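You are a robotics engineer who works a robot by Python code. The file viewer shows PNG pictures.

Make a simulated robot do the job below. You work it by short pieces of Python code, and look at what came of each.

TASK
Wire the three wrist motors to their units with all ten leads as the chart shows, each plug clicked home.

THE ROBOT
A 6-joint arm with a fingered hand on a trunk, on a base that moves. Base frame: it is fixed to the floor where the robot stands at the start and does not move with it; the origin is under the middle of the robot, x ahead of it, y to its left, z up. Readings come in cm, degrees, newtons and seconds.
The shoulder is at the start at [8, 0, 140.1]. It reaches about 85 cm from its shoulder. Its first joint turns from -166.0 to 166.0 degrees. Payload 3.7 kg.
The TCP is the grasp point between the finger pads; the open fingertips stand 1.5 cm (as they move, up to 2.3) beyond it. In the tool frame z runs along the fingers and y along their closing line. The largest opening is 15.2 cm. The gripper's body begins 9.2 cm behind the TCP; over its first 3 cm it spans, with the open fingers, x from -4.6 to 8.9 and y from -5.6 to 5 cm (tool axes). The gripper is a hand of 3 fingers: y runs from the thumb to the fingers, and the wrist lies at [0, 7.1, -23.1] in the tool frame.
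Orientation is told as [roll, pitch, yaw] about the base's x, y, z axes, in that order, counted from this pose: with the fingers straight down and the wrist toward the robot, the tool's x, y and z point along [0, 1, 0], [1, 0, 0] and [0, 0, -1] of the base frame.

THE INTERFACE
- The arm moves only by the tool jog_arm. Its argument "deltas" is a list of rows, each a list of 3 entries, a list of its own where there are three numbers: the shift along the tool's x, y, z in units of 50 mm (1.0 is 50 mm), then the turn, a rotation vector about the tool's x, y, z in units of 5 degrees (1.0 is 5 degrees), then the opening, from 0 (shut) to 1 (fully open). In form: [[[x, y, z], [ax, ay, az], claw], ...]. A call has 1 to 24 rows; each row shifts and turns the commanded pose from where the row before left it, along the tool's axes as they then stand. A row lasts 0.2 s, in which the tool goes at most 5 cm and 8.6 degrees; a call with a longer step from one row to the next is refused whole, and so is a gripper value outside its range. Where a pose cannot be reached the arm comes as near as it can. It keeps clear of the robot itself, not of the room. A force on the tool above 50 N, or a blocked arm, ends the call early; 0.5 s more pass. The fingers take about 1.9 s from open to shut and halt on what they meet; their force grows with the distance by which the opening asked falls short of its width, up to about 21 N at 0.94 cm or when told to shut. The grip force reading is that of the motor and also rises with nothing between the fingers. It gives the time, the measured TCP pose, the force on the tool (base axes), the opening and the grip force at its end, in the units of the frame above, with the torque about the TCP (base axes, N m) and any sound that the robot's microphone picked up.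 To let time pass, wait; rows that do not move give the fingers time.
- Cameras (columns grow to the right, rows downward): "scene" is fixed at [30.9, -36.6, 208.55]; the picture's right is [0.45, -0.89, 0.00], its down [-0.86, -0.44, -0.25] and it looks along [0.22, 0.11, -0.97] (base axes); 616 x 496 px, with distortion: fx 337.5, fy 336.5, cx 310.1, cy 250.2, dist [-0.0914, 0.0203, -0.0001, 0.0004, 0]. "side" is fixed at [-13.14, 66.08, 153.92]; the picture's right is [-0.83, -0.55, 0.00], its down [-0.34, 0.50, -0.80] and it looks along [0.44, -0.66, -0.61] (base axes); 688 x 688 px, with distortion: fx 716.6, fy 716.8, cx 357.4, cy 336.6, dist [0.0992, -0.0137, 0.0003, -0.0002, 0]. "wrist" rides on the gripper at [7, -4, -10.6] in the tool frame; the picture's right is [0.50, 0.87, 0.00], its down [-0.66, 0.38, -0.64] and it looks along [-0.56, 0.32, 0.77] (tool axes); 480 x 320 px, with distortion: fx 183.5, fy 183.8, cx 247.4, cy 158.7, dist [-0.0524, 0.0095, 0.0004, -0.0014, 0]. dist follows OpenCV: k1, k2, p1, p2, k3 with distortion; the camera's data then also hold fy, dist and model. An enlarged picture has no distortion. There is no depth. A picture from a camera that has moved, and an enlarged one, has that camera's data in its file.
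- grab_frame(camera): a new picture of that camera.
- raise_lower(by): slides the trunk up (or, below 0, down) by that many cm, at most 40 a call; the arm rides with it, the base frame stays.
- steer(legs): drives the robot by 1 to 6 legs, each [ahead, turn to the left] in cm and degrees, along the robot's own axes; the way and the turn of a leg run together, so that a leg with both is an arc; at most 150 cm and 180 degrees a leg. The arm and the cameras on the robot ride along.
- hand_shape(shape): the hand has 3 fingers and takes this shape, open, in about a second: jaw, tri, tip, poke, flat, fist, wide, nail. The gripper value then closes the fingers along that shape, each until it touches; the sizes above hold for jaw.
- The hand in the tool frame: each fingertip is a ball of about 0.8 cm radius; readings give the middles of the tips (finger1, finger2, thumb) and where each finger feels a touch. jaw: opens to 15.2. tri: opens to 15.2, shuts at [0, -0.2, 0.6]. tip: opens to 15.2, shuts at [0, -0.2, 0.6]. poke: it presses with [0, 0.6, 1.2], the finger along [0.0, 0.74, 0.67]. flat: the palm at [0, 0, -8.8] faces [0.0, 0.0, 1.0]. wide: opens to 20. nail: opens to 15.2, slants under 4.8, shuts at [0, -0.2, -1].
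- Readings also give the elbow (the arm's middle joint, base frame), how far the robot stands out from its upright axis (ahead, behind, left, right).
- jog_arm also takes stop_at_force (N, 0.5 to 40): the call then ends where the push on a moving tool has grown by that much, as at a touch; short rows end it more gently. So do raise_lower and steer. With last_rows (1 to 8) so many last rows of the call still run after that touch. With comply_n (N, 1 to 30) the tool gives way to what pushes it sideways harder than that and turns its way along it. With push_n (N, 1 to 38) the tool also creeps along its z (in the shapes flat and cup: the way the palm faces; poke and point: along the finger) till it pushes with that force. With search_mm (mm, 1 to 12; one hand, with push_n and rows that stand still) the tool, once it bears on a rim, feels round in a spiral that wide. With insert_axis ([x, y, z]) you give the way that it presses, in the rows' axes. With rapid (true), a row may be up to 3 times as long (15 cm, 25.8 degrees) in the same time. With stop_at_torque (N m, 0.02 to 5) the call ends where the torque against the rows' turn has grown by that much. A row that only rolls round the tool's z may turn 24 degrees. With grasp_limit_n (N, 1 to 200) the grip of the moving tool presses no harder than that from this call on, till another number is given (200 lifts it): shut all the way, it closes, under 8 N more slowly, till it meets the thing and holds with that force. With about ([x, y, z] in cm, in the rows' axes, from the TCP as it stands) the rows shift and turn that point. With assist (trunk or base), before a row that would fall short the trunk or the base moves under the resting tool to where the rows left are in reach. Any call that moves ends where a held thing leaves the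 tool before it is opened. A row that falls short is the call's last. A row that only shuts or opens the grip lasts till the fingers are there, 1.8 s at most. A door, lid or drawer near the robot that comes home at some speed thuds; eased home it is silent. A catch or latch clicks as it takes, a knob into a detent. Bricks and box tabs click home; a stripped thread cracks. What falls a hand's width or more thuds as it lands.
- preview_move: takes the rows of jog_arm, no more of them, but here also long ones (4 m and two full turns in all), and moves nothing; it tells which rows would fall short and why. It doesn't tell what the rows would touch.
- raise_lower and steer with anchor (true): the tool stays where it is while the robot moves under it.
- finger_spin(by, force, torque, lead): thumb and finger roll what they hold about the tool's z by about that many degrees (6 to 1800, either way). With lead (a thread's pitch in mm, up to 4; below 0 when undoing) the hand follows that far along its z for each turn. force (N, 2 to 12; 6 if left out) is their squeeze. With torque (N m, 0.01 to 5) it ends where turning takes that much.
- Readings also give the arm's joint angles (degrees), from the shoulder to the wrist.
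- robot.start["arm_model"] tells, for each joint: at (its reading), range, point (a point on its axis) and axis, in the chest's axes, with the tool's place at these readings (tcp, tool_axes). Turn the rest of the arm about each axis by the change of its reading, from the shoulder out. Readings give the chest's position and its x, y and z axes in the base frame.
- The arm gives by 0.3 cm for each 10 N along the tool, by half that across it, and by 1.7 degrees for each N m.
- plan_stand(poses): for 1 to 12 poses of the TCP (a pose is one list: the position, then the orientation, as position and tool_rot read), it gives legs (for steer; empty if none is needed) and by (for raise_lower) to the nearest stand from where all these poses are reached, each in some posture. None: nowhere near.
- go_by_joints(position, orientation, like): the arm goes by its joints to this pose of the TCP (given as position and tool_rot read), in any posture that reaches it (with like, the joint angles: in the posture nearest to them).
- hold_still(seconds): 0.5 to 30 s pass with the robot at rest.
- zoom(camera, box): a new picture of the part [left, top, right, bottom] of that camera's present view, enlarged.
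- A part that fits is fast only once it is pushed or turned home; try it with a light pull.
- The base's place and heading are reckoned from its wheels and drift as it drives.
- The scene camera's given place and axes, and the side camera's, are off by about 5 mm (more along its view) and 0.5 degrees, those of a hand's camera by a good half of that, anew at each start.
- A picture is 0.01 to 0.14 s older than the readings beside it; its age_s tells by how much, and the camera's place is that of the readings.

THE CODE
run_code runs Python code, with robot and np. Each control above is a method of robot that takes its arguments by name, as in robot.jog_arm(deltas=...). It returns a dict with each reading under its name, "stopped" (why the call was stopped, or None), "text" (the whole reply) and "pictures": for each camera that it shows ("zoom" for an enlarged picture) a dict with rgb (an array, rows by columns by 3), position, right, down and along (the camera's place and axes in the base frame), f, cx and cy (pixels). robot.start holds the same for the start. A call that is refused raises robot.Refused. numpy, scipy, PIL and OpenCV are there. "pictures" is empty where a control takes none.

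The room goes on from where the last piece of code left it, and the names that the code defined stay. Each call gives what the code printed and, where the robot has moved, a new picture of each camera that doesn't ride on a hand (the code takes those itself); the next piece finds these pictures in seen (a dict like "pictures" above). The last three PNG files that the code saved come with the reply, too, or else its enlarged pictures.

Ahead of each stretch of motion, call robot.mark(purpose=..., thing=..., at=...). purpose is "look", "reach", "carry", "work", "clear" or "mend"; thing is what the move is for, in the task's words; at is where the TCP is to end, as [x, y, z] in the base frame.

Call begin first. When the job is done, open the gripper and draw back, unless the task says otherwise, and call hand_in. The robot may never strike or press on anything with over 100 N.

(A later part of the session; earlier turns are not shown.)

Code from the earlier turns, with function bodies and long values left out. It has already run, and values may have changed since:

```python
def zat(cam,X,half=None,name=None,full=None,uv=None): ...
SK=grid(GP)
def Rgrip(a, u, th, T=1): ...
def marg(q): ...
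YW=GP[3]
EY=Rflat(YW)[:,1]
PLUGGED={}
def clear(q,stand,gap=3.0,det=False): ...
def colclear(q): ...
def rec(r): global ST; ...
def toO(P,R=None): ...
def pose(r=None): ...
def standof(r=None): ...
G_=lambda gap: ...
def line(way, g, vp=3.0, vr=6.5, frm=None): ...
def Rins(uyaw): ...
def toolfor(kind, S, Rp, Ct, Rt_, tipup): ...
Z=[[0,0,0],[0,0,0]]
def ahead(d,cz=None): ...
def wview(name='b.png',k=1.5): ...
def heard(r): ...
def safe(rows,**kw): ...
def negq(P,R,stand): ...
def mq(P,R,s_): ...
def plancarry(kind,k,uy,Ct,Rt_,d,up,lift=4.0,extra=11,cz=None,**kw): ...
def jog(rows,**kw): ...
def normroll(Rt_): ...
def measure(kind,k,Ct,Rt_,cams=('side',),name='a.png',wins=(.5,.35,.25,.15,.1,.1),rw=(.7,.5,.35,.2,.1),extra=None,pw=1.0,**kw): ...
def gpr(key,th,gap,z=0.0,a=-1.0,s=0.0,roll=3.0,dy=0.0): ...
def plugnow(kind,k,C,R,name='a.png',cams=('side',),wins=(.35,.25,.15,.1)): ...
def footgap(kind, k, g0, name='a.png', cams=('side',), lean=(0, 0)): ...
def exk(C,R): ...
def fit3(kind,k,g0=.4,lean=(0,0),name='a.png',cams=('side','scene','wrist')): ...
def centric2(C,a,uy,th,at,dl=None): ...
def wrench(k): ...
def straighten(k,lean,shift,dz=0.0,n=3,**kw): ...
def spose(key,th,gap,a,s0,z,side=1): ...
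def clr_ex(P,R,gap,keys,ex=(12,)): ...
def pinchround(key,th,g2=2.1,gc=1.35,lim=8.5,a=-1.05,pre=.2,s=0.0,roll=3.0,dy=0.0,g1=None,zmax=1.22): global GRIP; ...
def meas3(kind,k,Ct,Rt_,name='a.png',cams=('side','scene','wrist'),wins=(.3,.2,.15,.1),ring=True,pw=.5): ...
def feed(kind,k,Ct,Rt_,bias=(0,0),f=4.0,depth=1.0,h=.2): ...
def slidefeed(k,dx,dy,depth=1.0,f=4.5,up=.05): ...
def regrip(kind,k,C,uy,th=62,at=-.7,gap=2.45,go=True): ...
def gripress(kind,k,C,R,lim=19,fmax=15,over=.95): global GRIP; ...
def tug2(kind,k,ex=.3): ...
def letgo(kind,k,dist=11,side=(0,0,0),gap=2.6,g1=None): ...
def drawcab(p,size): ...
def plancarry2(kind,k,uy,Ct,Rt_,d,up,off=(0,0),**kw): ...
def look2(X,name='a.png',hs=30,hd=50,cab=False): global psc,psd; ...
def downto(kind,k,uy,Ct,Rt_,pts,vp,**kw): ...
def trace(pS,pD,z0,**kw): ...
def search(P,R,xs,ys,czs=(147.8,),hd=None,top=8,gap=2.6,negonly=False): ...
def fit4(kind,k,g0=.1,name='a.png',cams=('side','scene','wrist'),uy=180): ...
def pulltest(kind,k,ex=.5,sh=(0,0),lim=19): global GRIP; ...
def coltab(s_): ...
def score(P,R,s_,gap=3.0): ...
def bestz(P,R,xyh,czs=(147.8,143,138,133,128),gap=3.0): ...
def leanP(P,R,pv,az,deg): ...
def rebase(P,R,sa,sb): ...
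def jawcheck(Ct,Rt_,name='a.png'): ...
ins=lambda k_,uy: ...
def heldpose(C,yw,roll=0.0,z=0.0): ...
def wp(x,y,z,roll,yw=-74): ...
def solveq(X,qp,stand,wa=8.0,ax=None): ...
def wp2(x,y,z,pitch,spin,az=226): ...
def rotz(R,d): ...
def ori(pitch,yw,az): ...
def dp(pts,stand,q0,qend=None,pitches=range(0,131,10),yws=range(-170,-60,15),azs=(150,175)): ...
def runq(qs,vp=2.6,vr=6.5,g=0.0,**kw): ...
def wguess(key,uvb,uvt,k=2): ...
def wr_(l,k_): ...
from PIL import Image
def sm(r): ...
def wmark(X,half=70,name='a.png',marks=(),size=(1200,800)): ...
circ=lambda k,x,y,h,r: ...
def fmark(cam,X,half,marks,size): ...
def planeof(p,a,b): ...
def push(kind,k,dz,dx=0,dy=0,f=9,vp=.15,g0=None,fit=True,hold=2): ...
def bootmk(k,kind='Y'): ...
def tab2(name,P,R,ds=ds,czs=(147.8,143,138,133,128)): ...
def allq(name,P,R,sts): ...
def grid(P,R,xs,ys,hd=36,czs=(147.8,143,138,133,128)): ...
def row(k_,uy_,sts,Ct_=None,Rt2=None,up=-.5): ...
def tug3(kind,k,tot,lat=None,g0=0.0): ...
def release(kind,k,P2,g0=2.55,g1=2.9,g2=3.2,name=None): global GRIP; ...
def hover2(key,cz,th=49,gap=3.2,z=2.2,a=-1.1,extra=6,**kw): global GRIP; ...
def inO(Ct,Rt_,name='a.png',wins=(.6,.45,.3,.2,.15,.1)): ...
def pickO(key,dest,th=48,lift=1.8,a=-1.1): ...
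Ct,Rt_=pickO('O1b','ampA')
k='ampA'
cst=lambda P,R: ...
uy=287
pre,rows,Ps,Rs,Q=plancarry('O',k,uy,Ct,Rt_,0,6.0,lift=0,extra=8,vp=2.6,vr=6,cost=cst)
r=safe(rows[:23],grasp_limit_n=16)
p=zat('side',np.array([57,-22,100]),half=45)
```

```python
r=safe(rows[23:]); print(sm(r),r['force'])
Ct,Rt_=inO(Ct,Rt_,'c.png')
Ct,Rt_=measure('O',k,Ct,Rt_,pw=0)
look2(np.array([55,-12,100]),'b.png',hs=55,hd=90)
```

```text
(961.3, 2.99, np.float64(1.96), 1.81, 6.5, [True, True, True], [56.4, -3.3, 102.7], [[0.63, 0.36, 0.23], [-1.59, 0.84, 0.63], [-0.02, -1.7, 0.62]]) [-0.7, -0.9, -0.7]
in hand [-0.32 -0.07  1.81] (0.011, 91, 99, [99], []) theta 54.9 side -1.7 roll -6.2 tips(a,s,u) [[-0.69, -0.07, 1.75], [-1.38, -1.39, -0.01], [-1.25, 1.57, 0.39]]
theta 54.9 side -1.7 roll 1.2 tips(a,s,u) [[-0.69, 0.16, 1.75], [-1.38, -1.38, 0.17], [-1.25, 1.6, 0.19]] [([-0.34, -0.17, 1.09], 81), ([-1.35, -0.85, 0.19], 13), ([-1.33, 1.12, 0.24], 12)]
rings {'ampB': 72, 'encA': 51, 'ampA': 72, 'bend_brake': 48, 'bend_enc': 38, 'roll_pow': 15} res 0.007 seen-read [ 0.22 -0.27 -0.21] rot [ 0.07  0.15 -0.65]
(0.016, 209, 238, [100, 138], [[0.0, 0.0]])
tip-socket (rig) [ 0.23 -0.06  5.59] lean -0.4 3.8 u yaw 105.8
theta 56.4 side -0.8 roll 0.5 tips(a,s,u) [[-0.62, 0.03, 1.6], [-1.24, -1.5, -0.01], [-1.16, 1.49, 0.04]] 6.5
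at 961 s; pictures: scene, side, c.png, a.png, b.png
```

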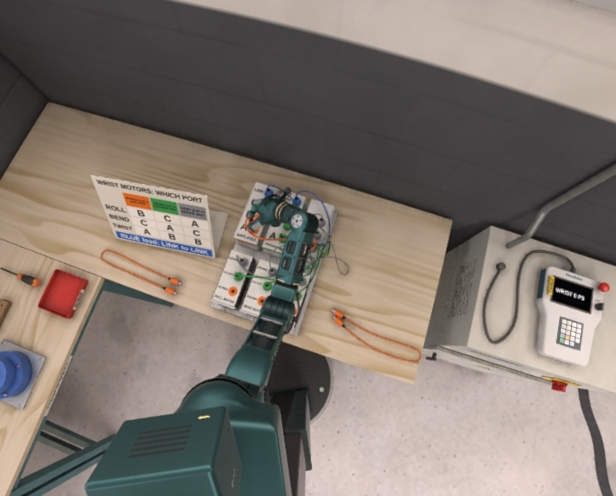

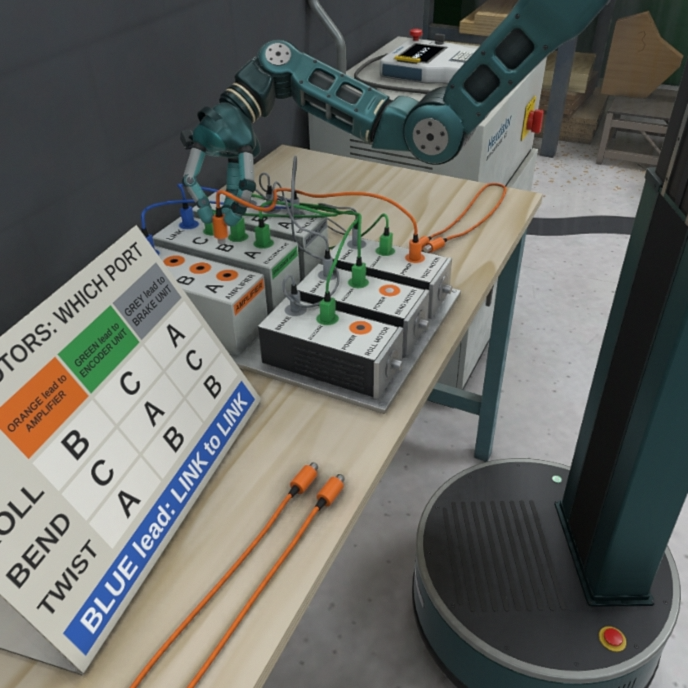

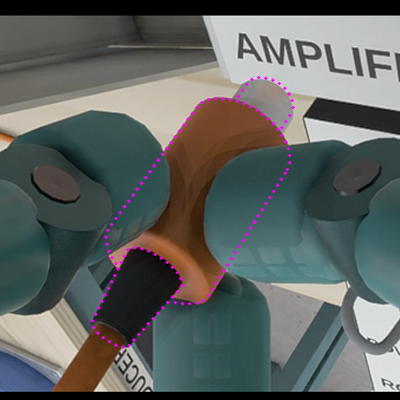

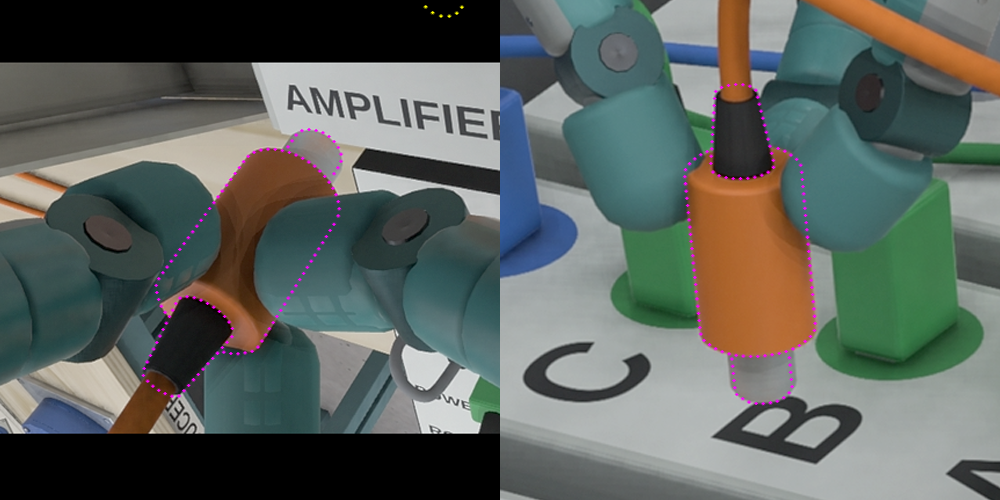

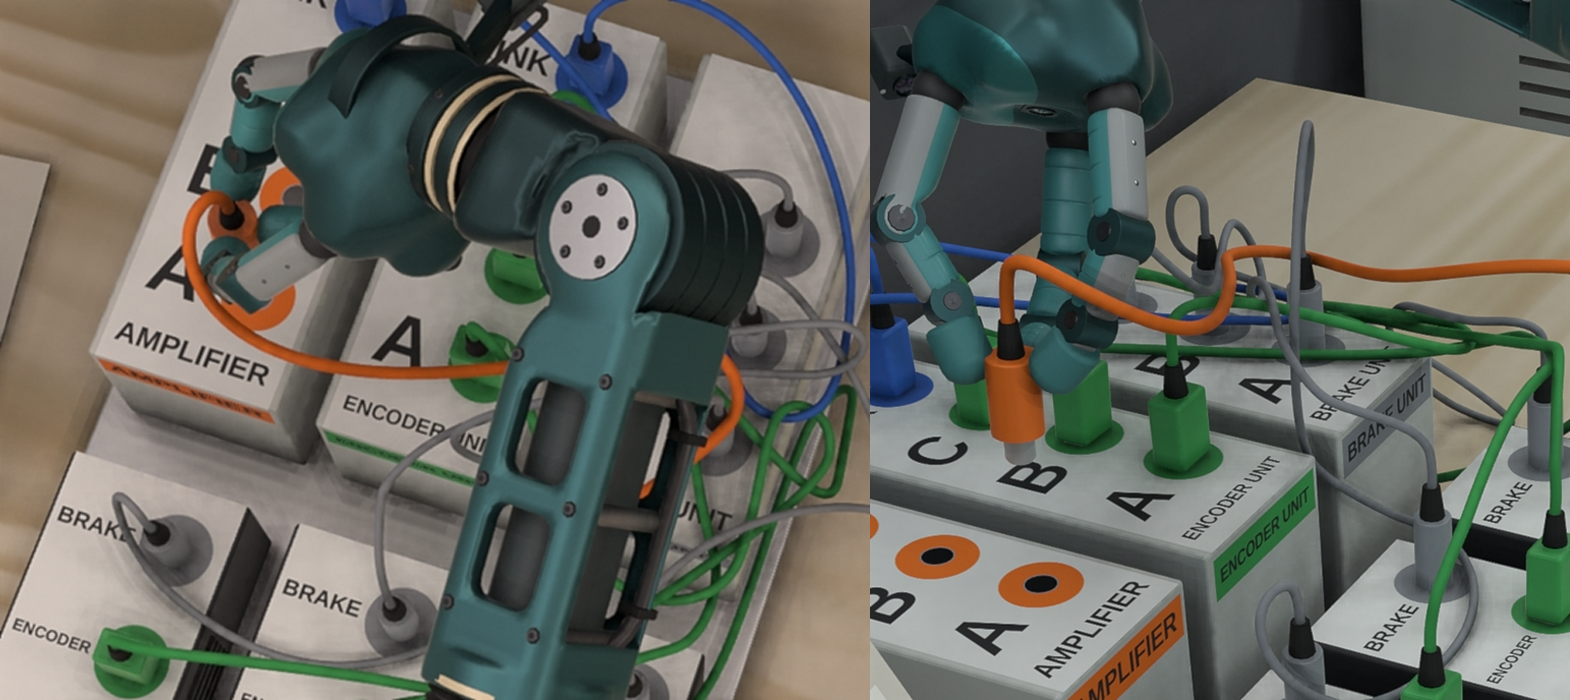

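```python
r=downto('O',k,uy,Ct,Rt_,[(0,0,3.5),(0,0,1.5),(0,0,.5)],[.8,.7,.4],stop_at_force=3.5); print(sm(r))
Ct,Rt_=meas3('O',k,Ct,Rt_,wins=(.45,.3,.2,.15,.1))
```

```text
[-0.1, -0.7, -0.9] 3.6 3.08 [None, [-1.39, 0.34, 0.6], [-0.29, -1.22, 0.63]] []
(963.9, 3.08, np.float64(1.91), 1.88, 3.6, [False, True, True], [56.1, -3.0, 97.7], [[1.08, 0.62, 0.34], [-1.59, 0.84, 0.63], [0.03, -1.78, 0.56]])
rings {'encB': 26, 'ampB': 72, 'encA': 48, 'ampA': 46, 'bend_brake': 27, 'roll_brake': 50, 'roll_enc': 25, 'twist_enc': 30} res 0.007 seen-read [-0.09  0.03  0.03] rot [-0.01  0.09 -0.64]
tip [-0.01 -0.49  0.49] lean [-1.7  7.4] (0.015, 249, 267, [114, 63, 90], [[0.01, -0.02], [-0.0, 0.01]])
theta 49.0 side 0.1 roll -0.1 tips(a,s,u) [[-0.04, 0.05, 1.87], [-1.26, -1.47, 0.01], [-1.26, 1.6, 0.13]]
at 964 s; pictures: scene, side, a.png
```

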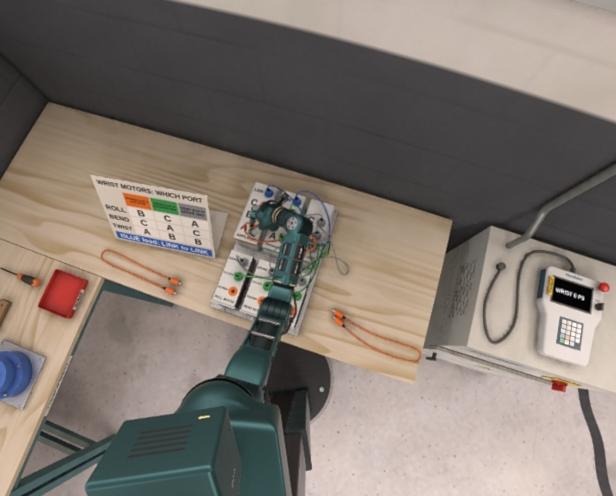

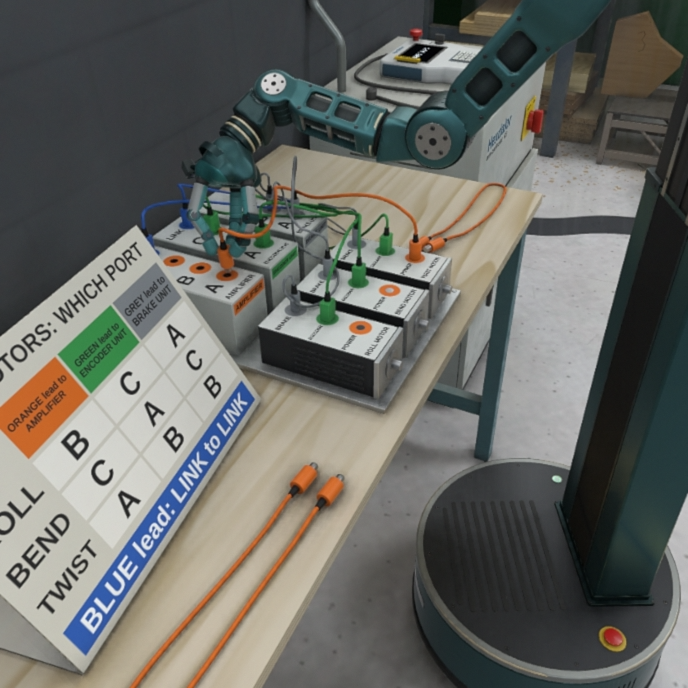

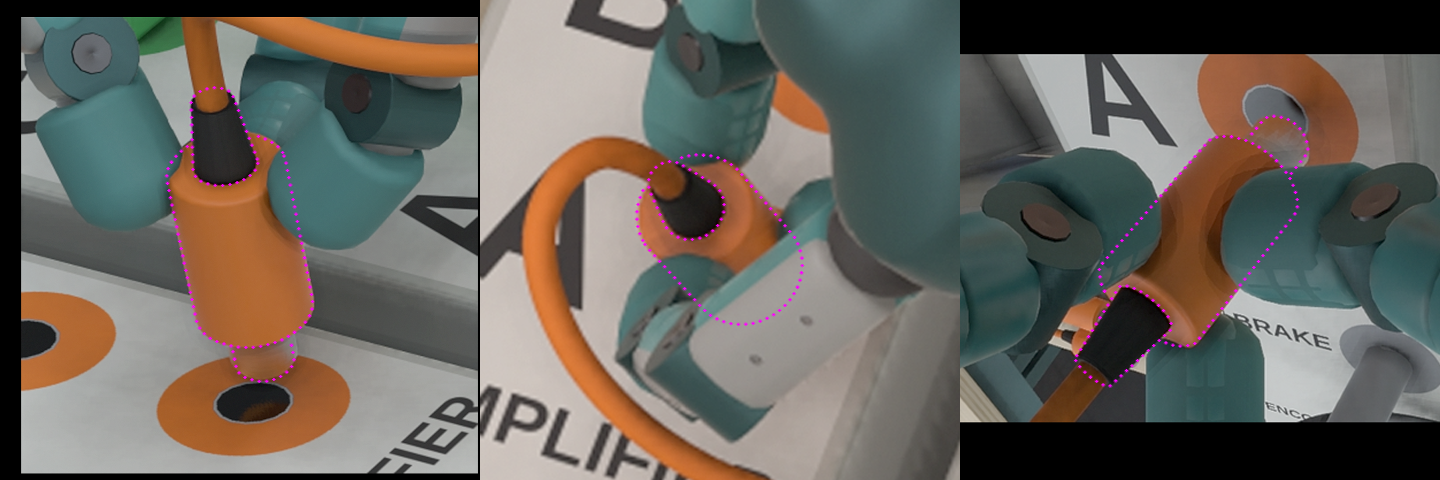

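```python
GRIP=G_(1.05); P_,R_=pose()
r=jog(line([(P_+EY*.25,R_)],0.0,vp=.13)+[Z+[0.0]]*1); print(sm(r))
Ct,Rt_=meas3('O',k,Ct,Rt_,wins=(.45,.3,.2,.15,.1))
```

```text
(964.8, 2.98, np.float64(1.91), 1.8, 11.3, [True, True, True], [56.0, -2.6, 97.6], [[0.63, 0.4, 0.2], [-1.59, 0.84, 0.63], [-0.05, -1.71, 0.64]])
rings {'ampB': 72, 'encA': 46, 'ampA': 53, 'bend_brake': 37, 'roll_brake': 26, 'roll_enc': 26, 'twist_enc': 29} res 0.006 seen-read [-0.01 -0.06 -0.01] rot [ 0.    0.1  -0.59]
tip [-0.2   0.29  0.45] lean [0.1 1.2] (0.016, 255, 273, [121, 66, 86], [[0.01, -0.01], [0.01, 0.02]])
theta 55.5 side 0.0 roll -0.0 tips(a,s,u) [[-0.62, 0.02, 1.63], [-1.22, -1.48, -0.01], [-1.18, 1.5, 0.03]]
at 965 s; pictures: scene, side, a.png
```

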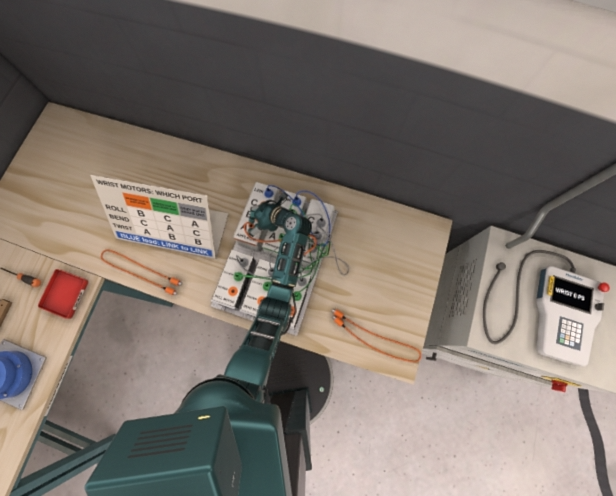

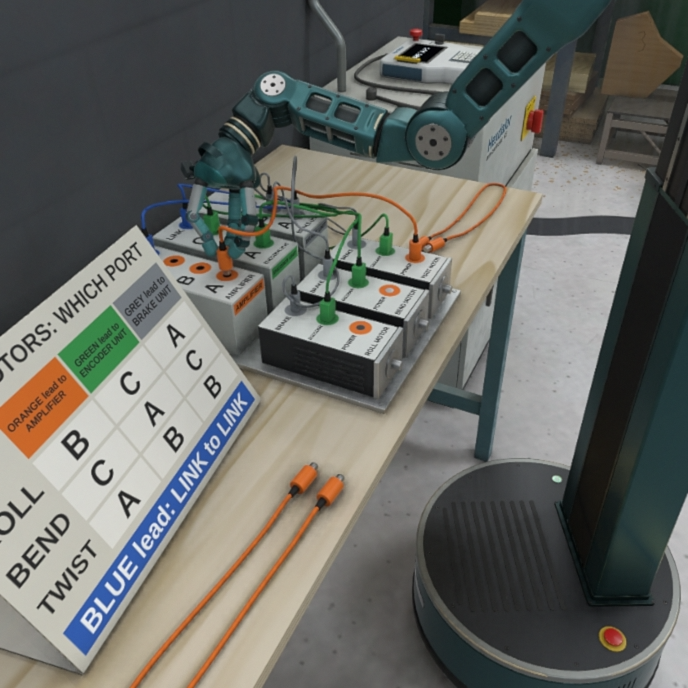

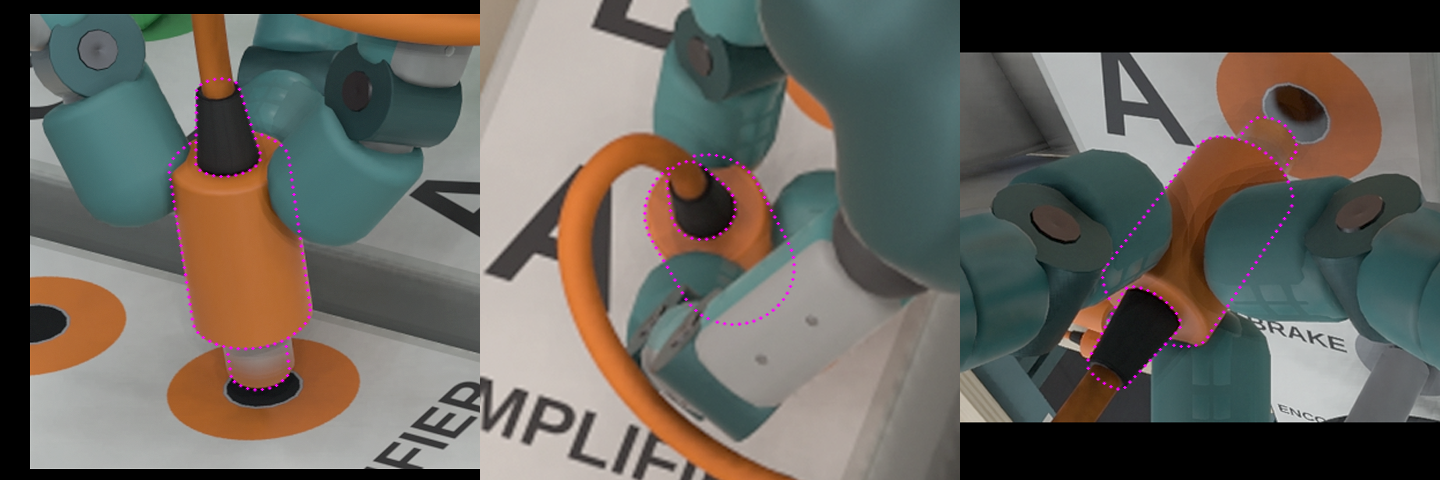

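```python
robot.mark(purpose='work',thing='orange lead (amplifier port A)',at=toO(pose()[0]-[0,0,1.7]).tolist())
e=feed('O',k,Ct,Rt_,bias=(0,0),f=4,depth=.8,h=.25); print(sm(ST))
C2,R2=fit3('O',k,max(.1,1.2+e[2]),(0,0))
```

```text
STOPPED: stopped in row 13: the force on the tool changed by as much as was ask
rings {'encB': 25, 'ampB': 72, 'encA': 47, 'ampA': 24, 'bend_brake': 25, 'roll_brake': 57, 'roll_enc': 24, 'twist_enc': 30} res 0.007 seen-read [-0.06 -0.03  0.03] rot [ 0.08  0.05 -0.65]
fed [ 0.03 -0.09 -0.56] (array([-0.3, -0.5, -0.9]), array([ 2., -5.,  1.])) 15.5 2.86 []
(968.2, 2.86, np.float64(1.86), 1.8, 15.5, [True, True, True], [56.3, -2.9, 96.6], [[0.63, 0.4, 0.2], [-1.59, 0.84, 0.63], [0.04, -1.51, 0.57]])
rings {'encB': 27, 'ampB': 72, 'encA': 44, 'ampA': 23, 'bend_brake': 24, 'roll_brake': 60, 'roll_enc': 23, 'twist_enc': 30} res 0.006 seen-read [-0. -0. -0.] rot [ 0.08  0.06 -0.65]
foot [0.01 0.   0.65] lean [ 0.7 -0. ] (0.016, 240, 264, [115, 63, 86], [[-0.0, -0.02], [0.01, 0.01]])
theta 56.9 side 0.0 roll -0.0 tips(a,s,u) [[-0.65, 0.01, 1.65], [-1.22, -1.48, -0.01], [-1.14, 1.37, 0.22]] [([-0.27, -0.14, 0.95], 82), ([-1.25, -0.87, 0.02], 1), ([-1.17, 0.99, 0.1], 6)]
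at 968 s; pictures: scene, side, a.png
```

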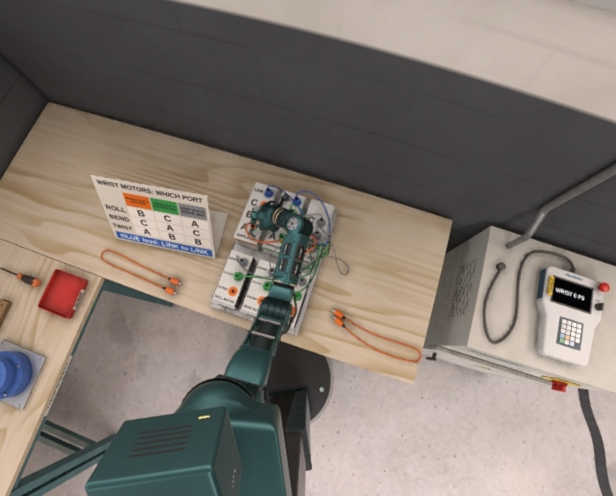

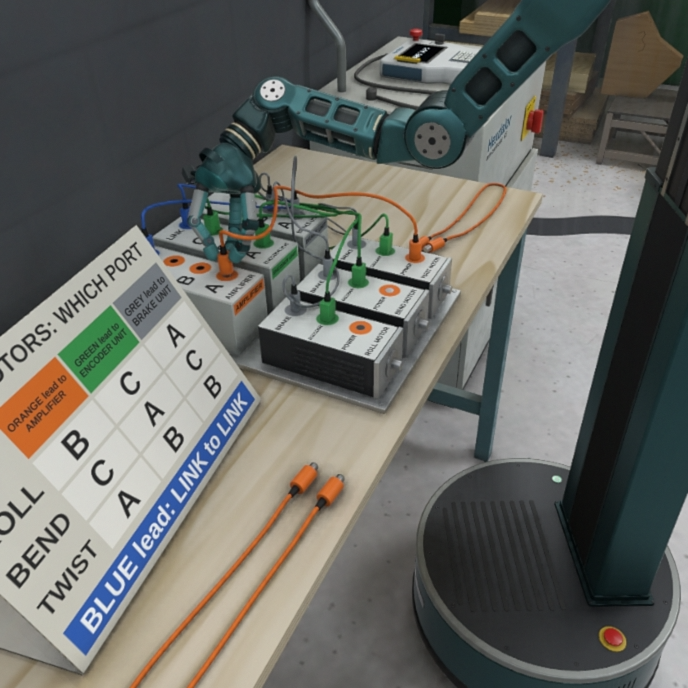

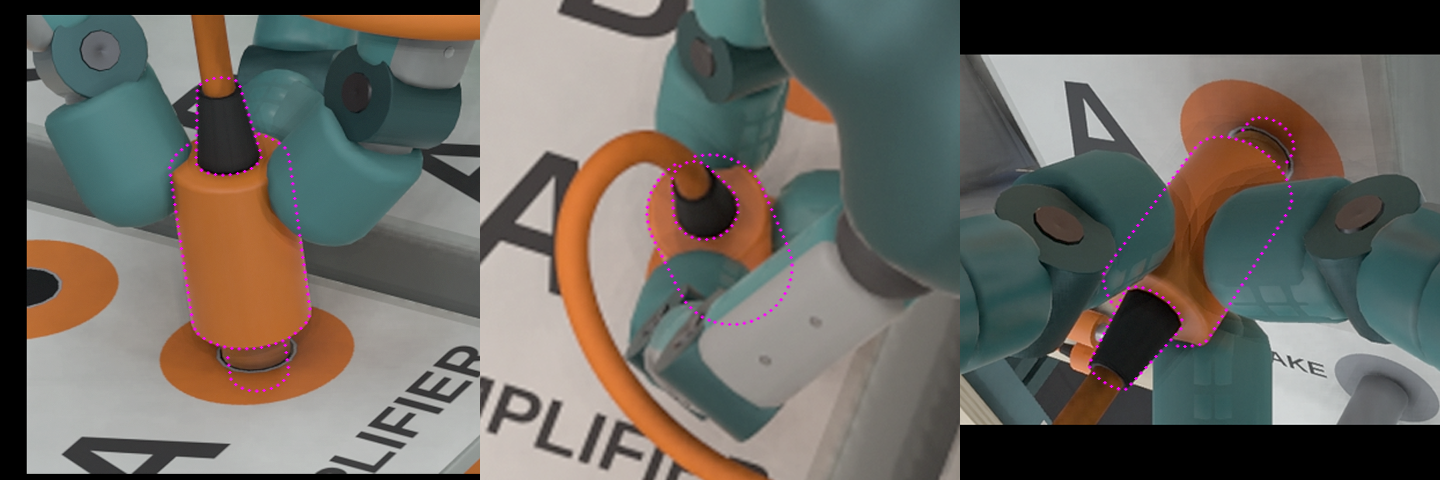

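```python
C2,R2=push('O',k,1.45,0,0,f=15,g0=.05,vp=.16)
```

```text
push (array([ 0.1, -2.3, 11. ]), array([-2., -1.,  1.])) ['heard: snap'] (971.1, 2.82, np.float64(1.92), 1.93, 15.7, [True, True, True], [56.2, -3.0, 95.8], [[0.63, 0.4, 0.2], [-1.5, 0.85, 0.52], [0.04, -1.51, 0.57]])
rings {'ampB': 72, 'encA': 35, 'ampA': 23, 'bend_brake': 9, 'roll_brake': 60, 'roll_enc': 23, 'twist_enc': 29} res 0.006 seen-read [ 0.06  0.08 -0.09] rot [ 0.06  0.19 -0.64]
foot [ 0.    0.   -0.11] lean [ 0.8 -0.5] (0.016, 239, 259, [112, 65, 82], [[-0.0, -0.02], [-0.0, 0.02]])
theta 57.1 side 0.6 roll -0.4 tips(a,s,u) [[-0.55, 0.02, 1.63], [-1.15, -1.43, 0.09], [-1.05, 1.38, 0.21]] [([-0.04, -0.2, 0.96], 78), ([-1.18, -0.91, 0.11], 7), ([-1.19, 1.01, 0.15], 9)]
at 971 s; pictures: scene, side, a.png
```

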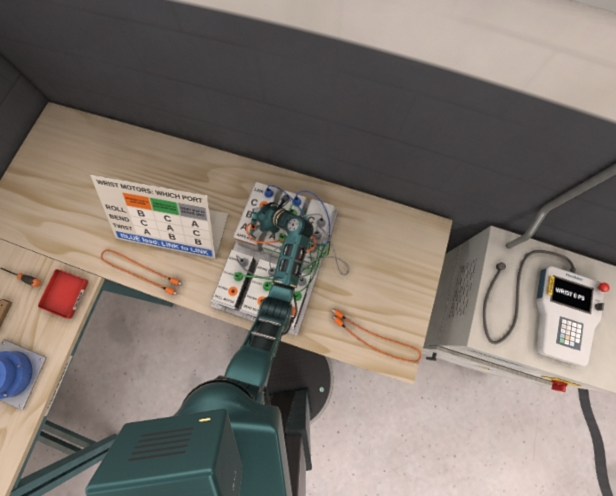

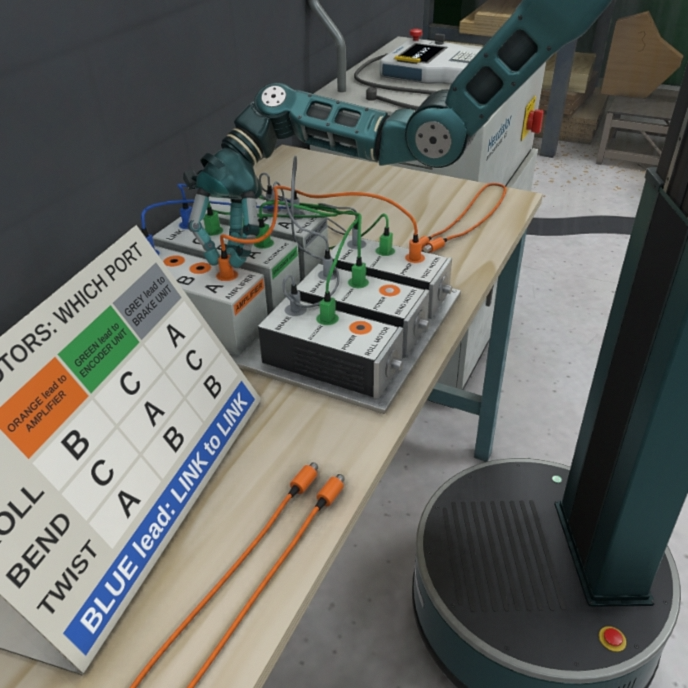

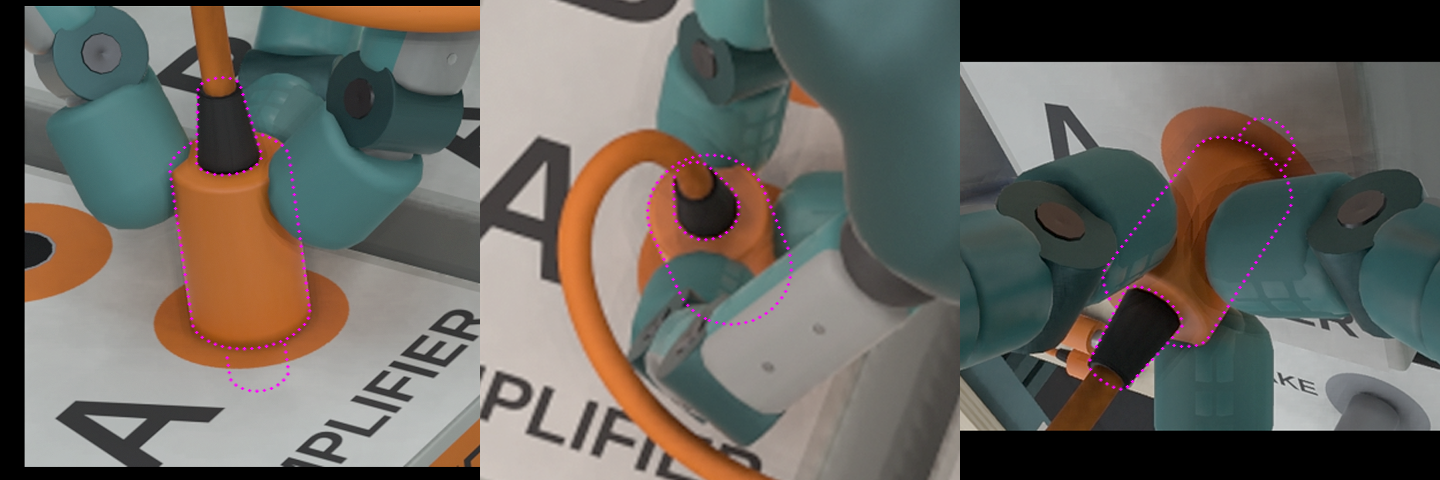

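```python
C2,R2=tug3('O',k,.93)
```

```text
tug [0.35, -0.12, -3.75] [] (973.2, 2.91, np.float64(1.86), 1.84, 16.0, [True, True, True], [56.1, -3.0, 95.9], [[0.63, 0.4, 0.2], [-1.63, 0.87, 0.53], [0.04, -1.51, 0.57]])
rings {'ampB': 72, 'encA': 25, 'ampA': 21, 'bend_brake': 13, 'roll_brake': 59, 'roll_enc': 22, 'twist_enc': 31} res 0.006 seen-read [0.12 0.06 0.06] rot [ 0.01  0.27 -0.62]
foot [ 0.    0.   -0.09] lean [0.7 0.2] (0.018, 240, 259, [113, 61, 85], [[0.0, -0.02], [0.0, 0.01]])
theta 56.9 side 0.3 roll -0.2 tips(a,s,u) [[-0.64, 0.03, 1.64], [-1.29, -1.51, 0.01], [-1.14, 1.39, 0.22]] [([-0.06, -0.2, 0.88], 77), ([-1.29, -0.87, 0.14], 9), ([-1.23, 0.98, 0.03], 2)]
at 973 s; pictures: scene, side, a.png
```

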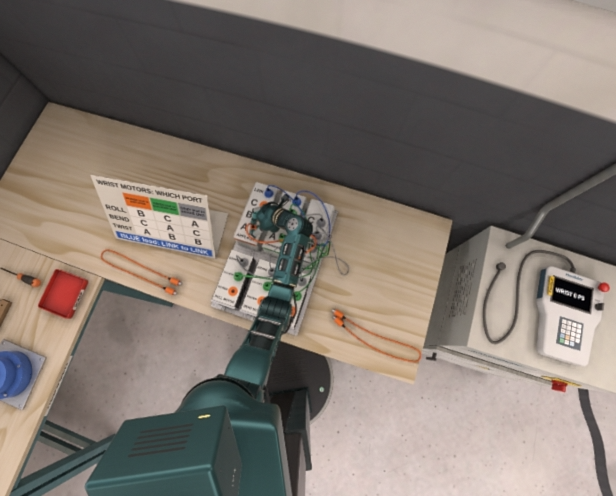

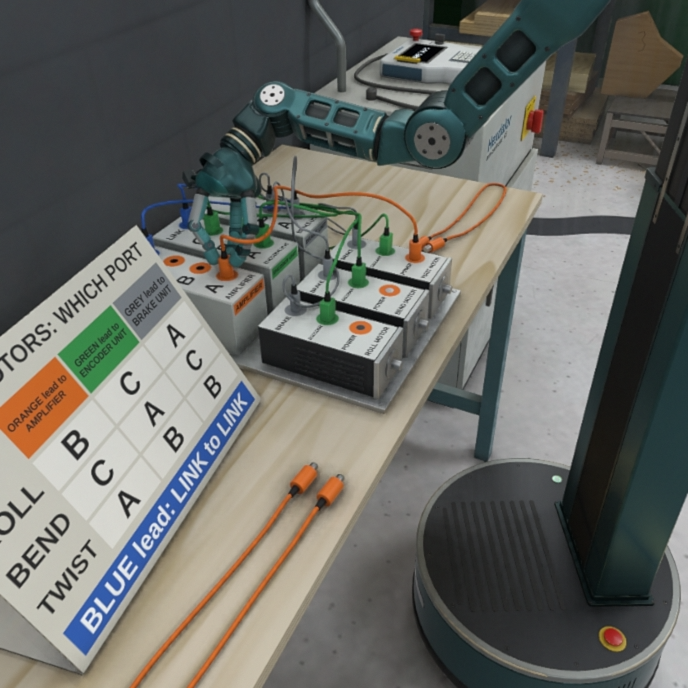

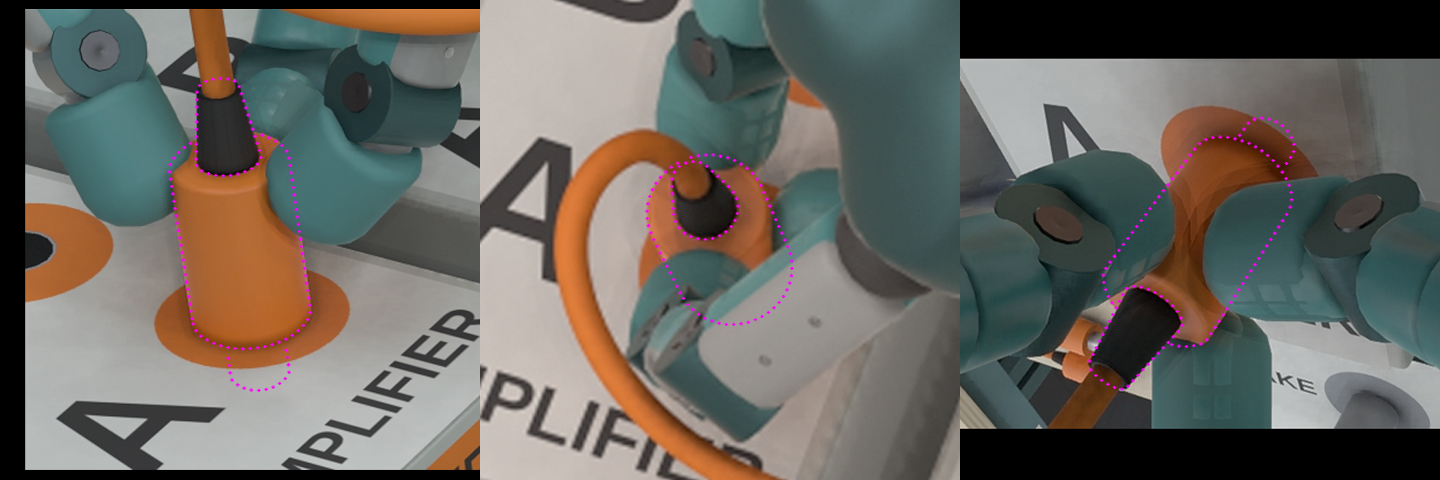

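```python
P_,R_=pose(); r=jog(line([(P_+[0,0,.16],R_)],0.0,vp=.17)+[Z+[0.0]]*3); print(r.get('mean force'),heard(r),sm(r))
C2,R2=fit3('O',k,-.05,(0,0))
look2(np.array([57,-8,99]),'b.png',hs=40,hd=60)
```

```text
[0.96, -0.53, -7.59] [] (974.5, 2.93, np.float64(1.94), 1.83, 16.4, [True, True, True], [56.2, -2.9, 95.9], [[0.63, 0.4, 0.2], [-1.64, 0.89, 0.64], [0.04, -1.51, 0.57]])
rings {'ampB': 72, 'encA': 28, 'ampA': 21, 'bend_brake': 14, 'roll_brake': 60, 'roll_enc': 23, 'twist_enc': 30} res 0.006 seen-read [-0.13 -0.06  0.08] rot [-0.06  0.25 -0.64]
foot [ 0.    0.01 -0.08] lean [0.4 0.7] (0.018, 233, 257, [112, 62, 83], [[-0.01, -0.02], [-0.01, 0.02]])
theta 56.3 side 0.2 roll -0.1 tips(a,s,u) [[-0.67, 0.02, 1.63], [-1.26, -1.54, -0.05], [-1.18, 1.38, 0.21]] [([-0.01, -0.16, 0.97], 80), ([-1.29, -0.94, -0.02], -1), ([-1.24, 0.99, 0.11], 7)]
at 974 s; pictures: scene, side, a.png, b.png
```

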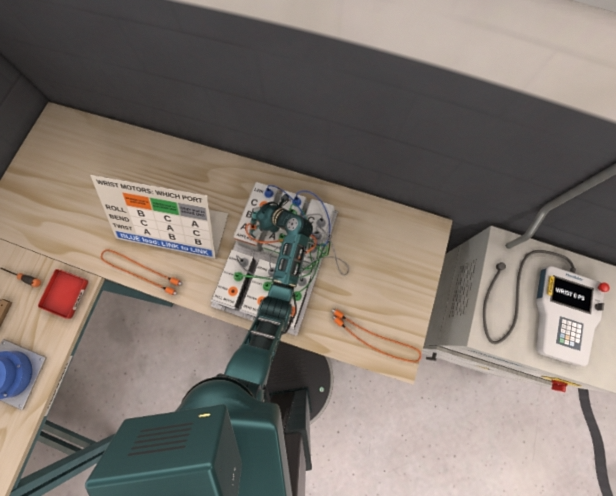

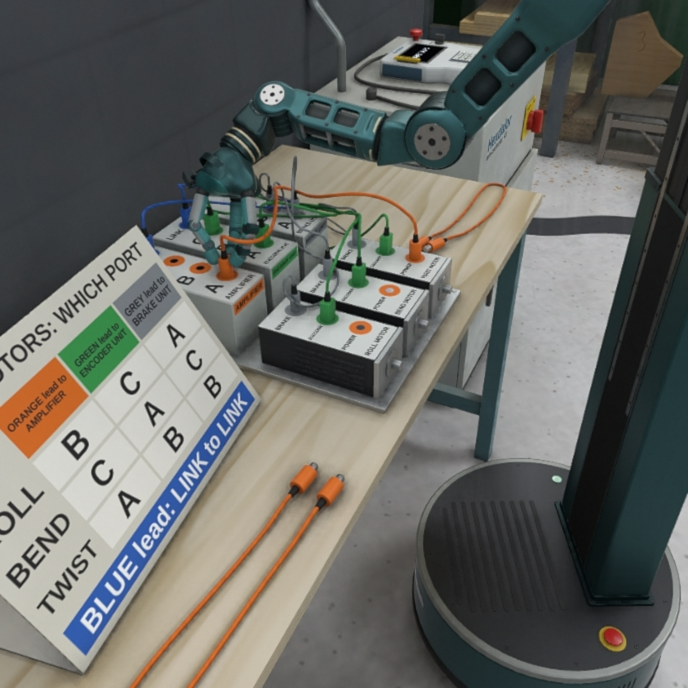

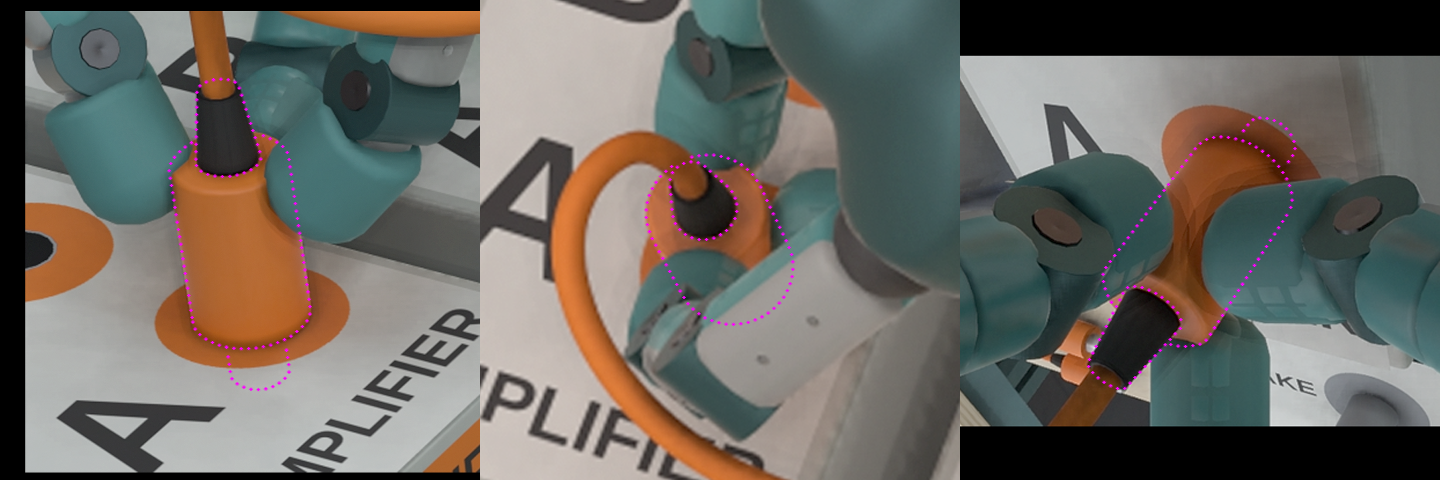

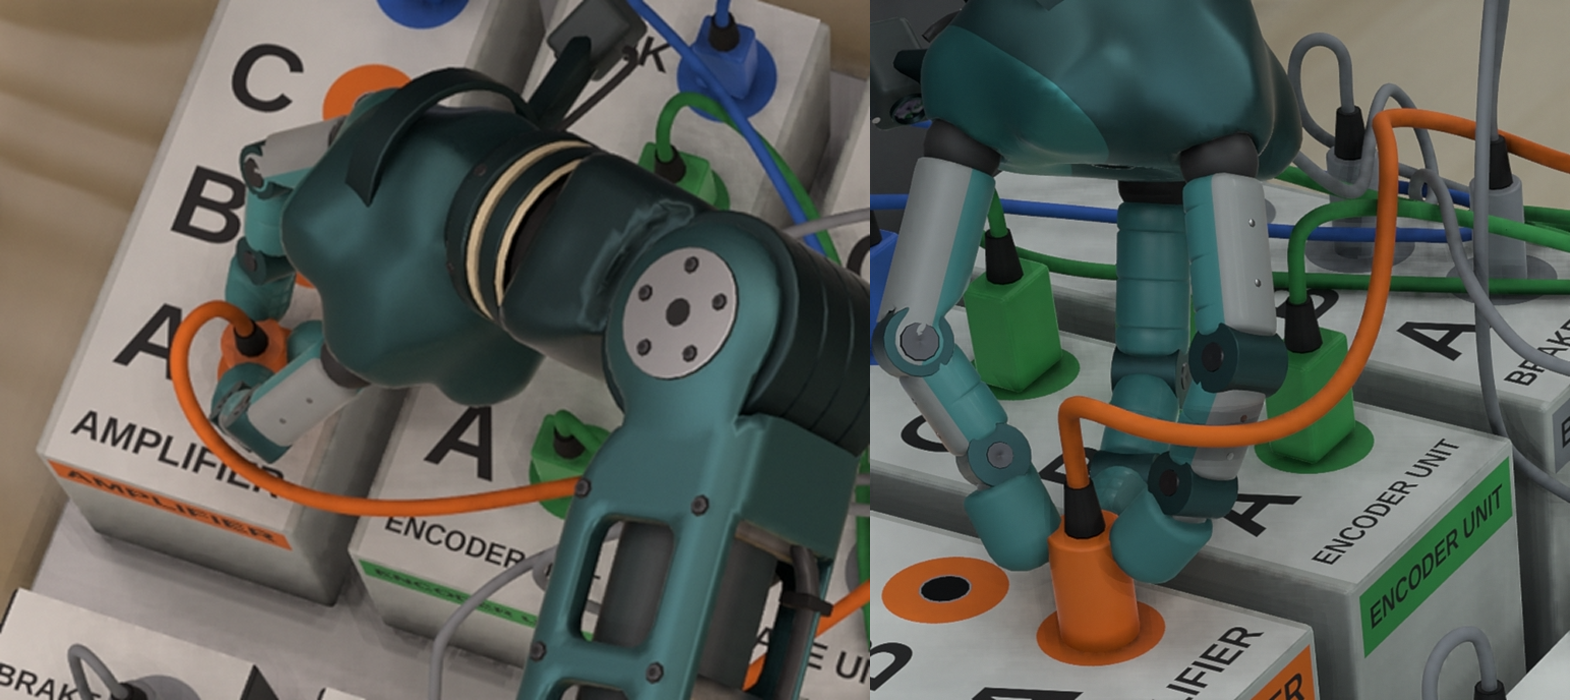

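```python
PLUGGED['ampA']='O'
def marg2(P,R,s_):
    q=negq(P,R,s_); return -99 if q is None else min(q[5]+115,(q[3]-12)/2,marg(q)+6)
for key_,th in (('O2a',44),('O2a',47),('O2b',44)):
    print(key_,th)
    Ls=[gpr(key_,th,2.9,2.0,-3.2),gpr(key_,th,2.9,.2,-3.2),gpr(key_,th,2.9,-.4,-1.1),gpr(key_,th,2.9,1.5,-1.1)]
    for d in (-20,-16,-12,-8,-4,0,4,8):
        b=max((min(marg2(P,R,ahead(d,cz)) for P,R in Ls),cz) for cz in np.arange(132,148,.5)); print('  d',d,'%.1f @ %.1f'%b,end=';')
    print()
Cq,Rq=np.array([-.25,-.03,1.5]),normroll(Rgrip(np.array([1.,0,0]),np.array([0,0,1.]),52).T)
for uy_ in (170,180,190,200):
    for d in (-8,-12,-16): 
        print(d,end=' '); row('bend_pow',uy_,[ahead(d,c) for c in (147.5,143,139)],Cq,Rq)
```

```text
O2a 44
  d -20 -99.0 @ 147.5;  d -16 -99.0 @ 147.5;  d -12 1.2 @ 142.0;  d -8 2.0 @ 143.5;  d -4 2.0 @ 144.5;  d 0 3.4 @ 145.5;  d 4 2.4 @ 145.5;  d 8 2.6 @ 145.5;
O2a 47
  d -20 -99.0 @ 147.5;  d -16 -99.0 @ 147.5;  d -12 -99.0 @ 147.5;  d -8 0.7 @ 142.5;  d -4 0.7 @ 143.5;  d 0 0.2 @ 144.0;  d 4 1.1 @ 144.5;  d 8 1.4 @ 144.5;
O2b 44
  d -20 -99.0 @ 147.5;  d -16 -99.0 @ 147.5;  d -12 -99.0 @ 147.5;  d -8 -99.0 @ 147.5;  d -4 -99.0 @ 147.5;  d 0 -99.0 @ 147.5;  d 4 -99.0 @ 147.5;  d 8 1.8 @ 144.0;
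-8 bend_pow  170  10 -31 -5 95 | -65 -105 -48  |  6 -31 -5 105 | -68 -109 -57 |  3 -31 -5 113 | -71 -112 -66 
-12 bend_pow  170  14 -27 1 89 | -65 -101 -49   | 10 -27 0 99 | -68 -105 -58   |  7 -27 1 107 | -70 -108 -67  
-16 bend_pow  170  17 -24 7 81 | -66 -98 -49    | 13 -24 7 92 | -67 -102 -58   | 10 -24 7 100 | -69 -105 -66  
-8 bend_pow  180  20 -30 -10 100 | -66 -95 -52 | 16 -30 -11 111 | -67 -99 -61 | 13 -30 -10 119 | -69 -102 -69
-12 bend_pow  180  24 -26 -5 95 | -66 -91 -54   | 20 -26 -5 105 | -67 -95 -63  | 17 -26 -4 113 | -67 -98 -71  
-16 bend_pow  180  27 -22 2 88 | -66 -88 -55    | 23 -22 1 98 | -66 -92 -64    | 20 -22 2 106 | -66 -95 -72   
-8 bend_pow  190   8 -27 -16 105 | -66 -83 -57 |  6 -27 -16 115 | -65 -87 -65 |  9 -27 -15 123 | -65 -90 -74 
-12 bend_pow  190  27 -23 -10 100 | -66 -79 -59 | 25 -23 -10 110 | -64 -83 -68 | 28 -23 -9 118 | -63 -87 -76  
-16 bend_pow  190  39 -19 -3 93 | -65 -76 -61   | 35 -19 -4 104 | -63 -80 -70  | 31 -19 -3 112 | -62 -84 -78  
-8 bend_pow  200  -8 -21 -20 108 | -65 -68 -62 |-10 -21 -21 118 | -62 -72 -71 | -9 -21 -20 127 | -60 -76 -79 
-12 bend_pow  200  12 -17 -14 103 | -64 -65 -66 | 10 -17 -14 113 | -60 -69 -75 | 12 -17 -14 122 | -58 -74 -83 
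-16 bend_pow  200  33 -15 -8 98 | -63 -63 -68   | 32 -15 -8 108 | -59 -68 -77  | 31 -15 -7 116 | -56 -72 -85
at 974 s; pictures: none, as the robot has not moved
```

```python
print(robot.start['arm_model'] if len(str(robot.start['arm_model']))<2500 else '')
for s_ in [(2,-46,20,147),(2,-58,20,147),(2,-64,20,147),(-6,-58,20,142),(-6,-58,0,142),(8,-64,20,147)]:
    P,R=gpr('O2a',46,2.9,-.3,-1.1); q=negq(P,R,s_); print(s_,None if q is None else (q.round(),round(colclear(q),1),np.round(clear(q,s_),1)))
```

```text
{'at': [91.83, 64.43, 0.0, 49.65, -42.19, -107.08, -107.31], 'range': [[-164.0, 164.0], [-66.0, 124.0], [0.0, 0.0], [2.0, 147.0], [-164.0, 164.0], [-115.0, 55.0], [-172.0, 172.0]], 'point': [[8.01, 0.03, 9.83], [8.01, 0.03, 0.01], [7.71, -9.2, -4.41], [6.97, -32.26, -11.56], [6.68, -41.33, -11.34], [6.17, -57.56, -4.07], [1.67, -57.57, -9.44]], 'axis': [[0.0, -0.0002, -1.0], [-0.9995, 0.0319, 0.0], [0.0, 0.0, 0.0], [-0.9995, 0.0319, 0.0], [-0.0291, -0.9124, 0.4083], [-0.7317, 0.2977, 0.6131], [-0.6424, -0.0004, -0.7664]], 'slides': [False, False, False, False, False, False, False], 'tcp': [-0.89, -57.58, -27.13], 'tool_axes': [[-0.0001, 1.0, -0.0004], [1.0, 0.0001, 0.0005], [0.0005, -0.0004, -1.0]]}
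(2, -46, 20, 147) (array([  46.,   22.,    0.,   43.,   14., -106.,  -54.]), np.float64(17.7), array([15.1, -0.4]))
(2, -58, 20, 147) (array([  28.,   13.,    0.,   57.,   25., -105.,  -36.]), np.float64(16.5), array([15.1, -0.4]))
(2, -64, 20, 147) (array([  18.,   13.,    0.,   58.,   31., -101.,  -27.]), np.float64(17.0), array([15.1, -0.4]))
(-6, -58, 20, 142) (array([  26.,   27.,    0.,   47.,   27., -108.,  -33.]), np.float64(23.2), array([15.1, -0.4]))
(-6, -58, 0, 142) (array([   3.,   25.,    0.,   50.,   29., -107.,  -29.]), np.float64(24.1), array([15.1, -0.4]))
(8, -64, 20, 147) (array([  18.,    1.,    0.,   73.,   31., -104.,  -25.]), np.float64(10.6), array([15.1, -0.4]))
at 974 s; pictures: none, as the robot has not moved
```

```python
for key_,th,ro in (('O2a',40,2.5),('O2a',40,-3),('O2a',44,-3),('O2a',36,0),('O2b',40,-3)):
    print(key_,th,ro)
    Ls=[gpr(key_,th,2.9,2.0,-3.2,0,ro),gpr(key_,th,2.9,.2,-3.2,0,ro),gpr(key_,th,2.9,-.4,-1.1,0,ro),gpr(key_,th,2.9,1.5,-1.1,0,ro)]
    for d in (-16,-12,-10,-8,-4,0,4):
        b=max((min(marg2(P,R,ahead(d,cz)) for P,R in Ls),cz) for cz in np.arange(132,148,.5)); print('  d',d,'%.1f @ %.1f'%b,end=';')
    print()
```

```text
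O2a 40 2.5
  d -16 0.6 @ 141.0;  d -12 2.7 @ 143.5;  d -10 2.7 @ 144.0;  d -8 4.3 @ 145.0;  d -4 4.5 @ 146.0;  d 0 5.8 @ 147.0;  d 4 5.6 @ 147.5;
O2a 40 -3
  d -16 6.4 @ 143.5;  d -12 8.1 @ 145.5;  d -10 8.0 @ 146.5;  d -8 9.1 @ 147.0;  d -4 8.5 @ 147.5;  d 0 6.8 @ 147.5;  d 4 6.2 @ 147.5;
O2a 44 -3
  d -16 5.6 @ 142.5;  d -12 7.3 @ 144.5;  d -10 6.9 @ 145.0;  d -8 7.0 @ 146.0;  d -4 7.6 @ 146.5;  d 0 7.5 @ 147.0;  d 4 8.5 @ 147.5;
O2a 36 0
  d -16 3.7 @ 143.0;  d -12 6.3 @ 145.5;  d -10 6.2 @ 146.0;  d -8 7.8 @ 147.0;  d -4 6.6 @ 147.5;  d 0 4.9 @ 147.5;  d 4 4.2 @ 147.5;
O2b 40 -3
  d -16 3.4 @ 139.0;  d -12 4.6 @ 141.5;  d -10 4.9 @ 142.5;  d -8 5.7 @ 143.5;  d -4 6.6 @ 145.0;  d 0 7.1 @ 146.0;  d 4 8.6 @ 147.0;
at 974 s; pictures: none, as the robot has not moved
```

```python
P0_,R_=pose(); P2=P0_-R_[:,2]*9+[0,0,4.5]; print(P2, negq(P2,R_,standof()).round())
r=release('O','ampA',P2,name='orange lead (amplifier port A)')
look2(np.array([57,-10,100]),'a.png',hs=50,hd=80)
C2,R2=fit4('B','ampL',name='b.png')
```

```text
[ 59.2   -7.32 108.21] [ 29.  36.   0.  82.  57. -88. 156.]
released [0.9, -0.1, 0.4] [] None
rings {'encB': 37, 'encA': 47, 'ampB': 72, 'ampA': 57, 'bend_brake': 27, 'twist_brake': 61, 'twist_enc': 35} res 0.007 seen-read [-0.08 -0.04 -0.09] rot [-0.06  0.04 -0.67]
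foot [ 0.02 -0.01  0.2 ] lean [ 0.4 -3.1] yaw -180.1 (0.012, 90, 94, [61, 33, 0], [[0.02, 0.12], [0.0, 0.0]])
tips [[-12.41, -7.26, 13.32], [-15.32, -5.07, 15.27], [-11.43, -3.68, 15.25]]
at 978 s; pictures: scene, side, a.png, b.png
```

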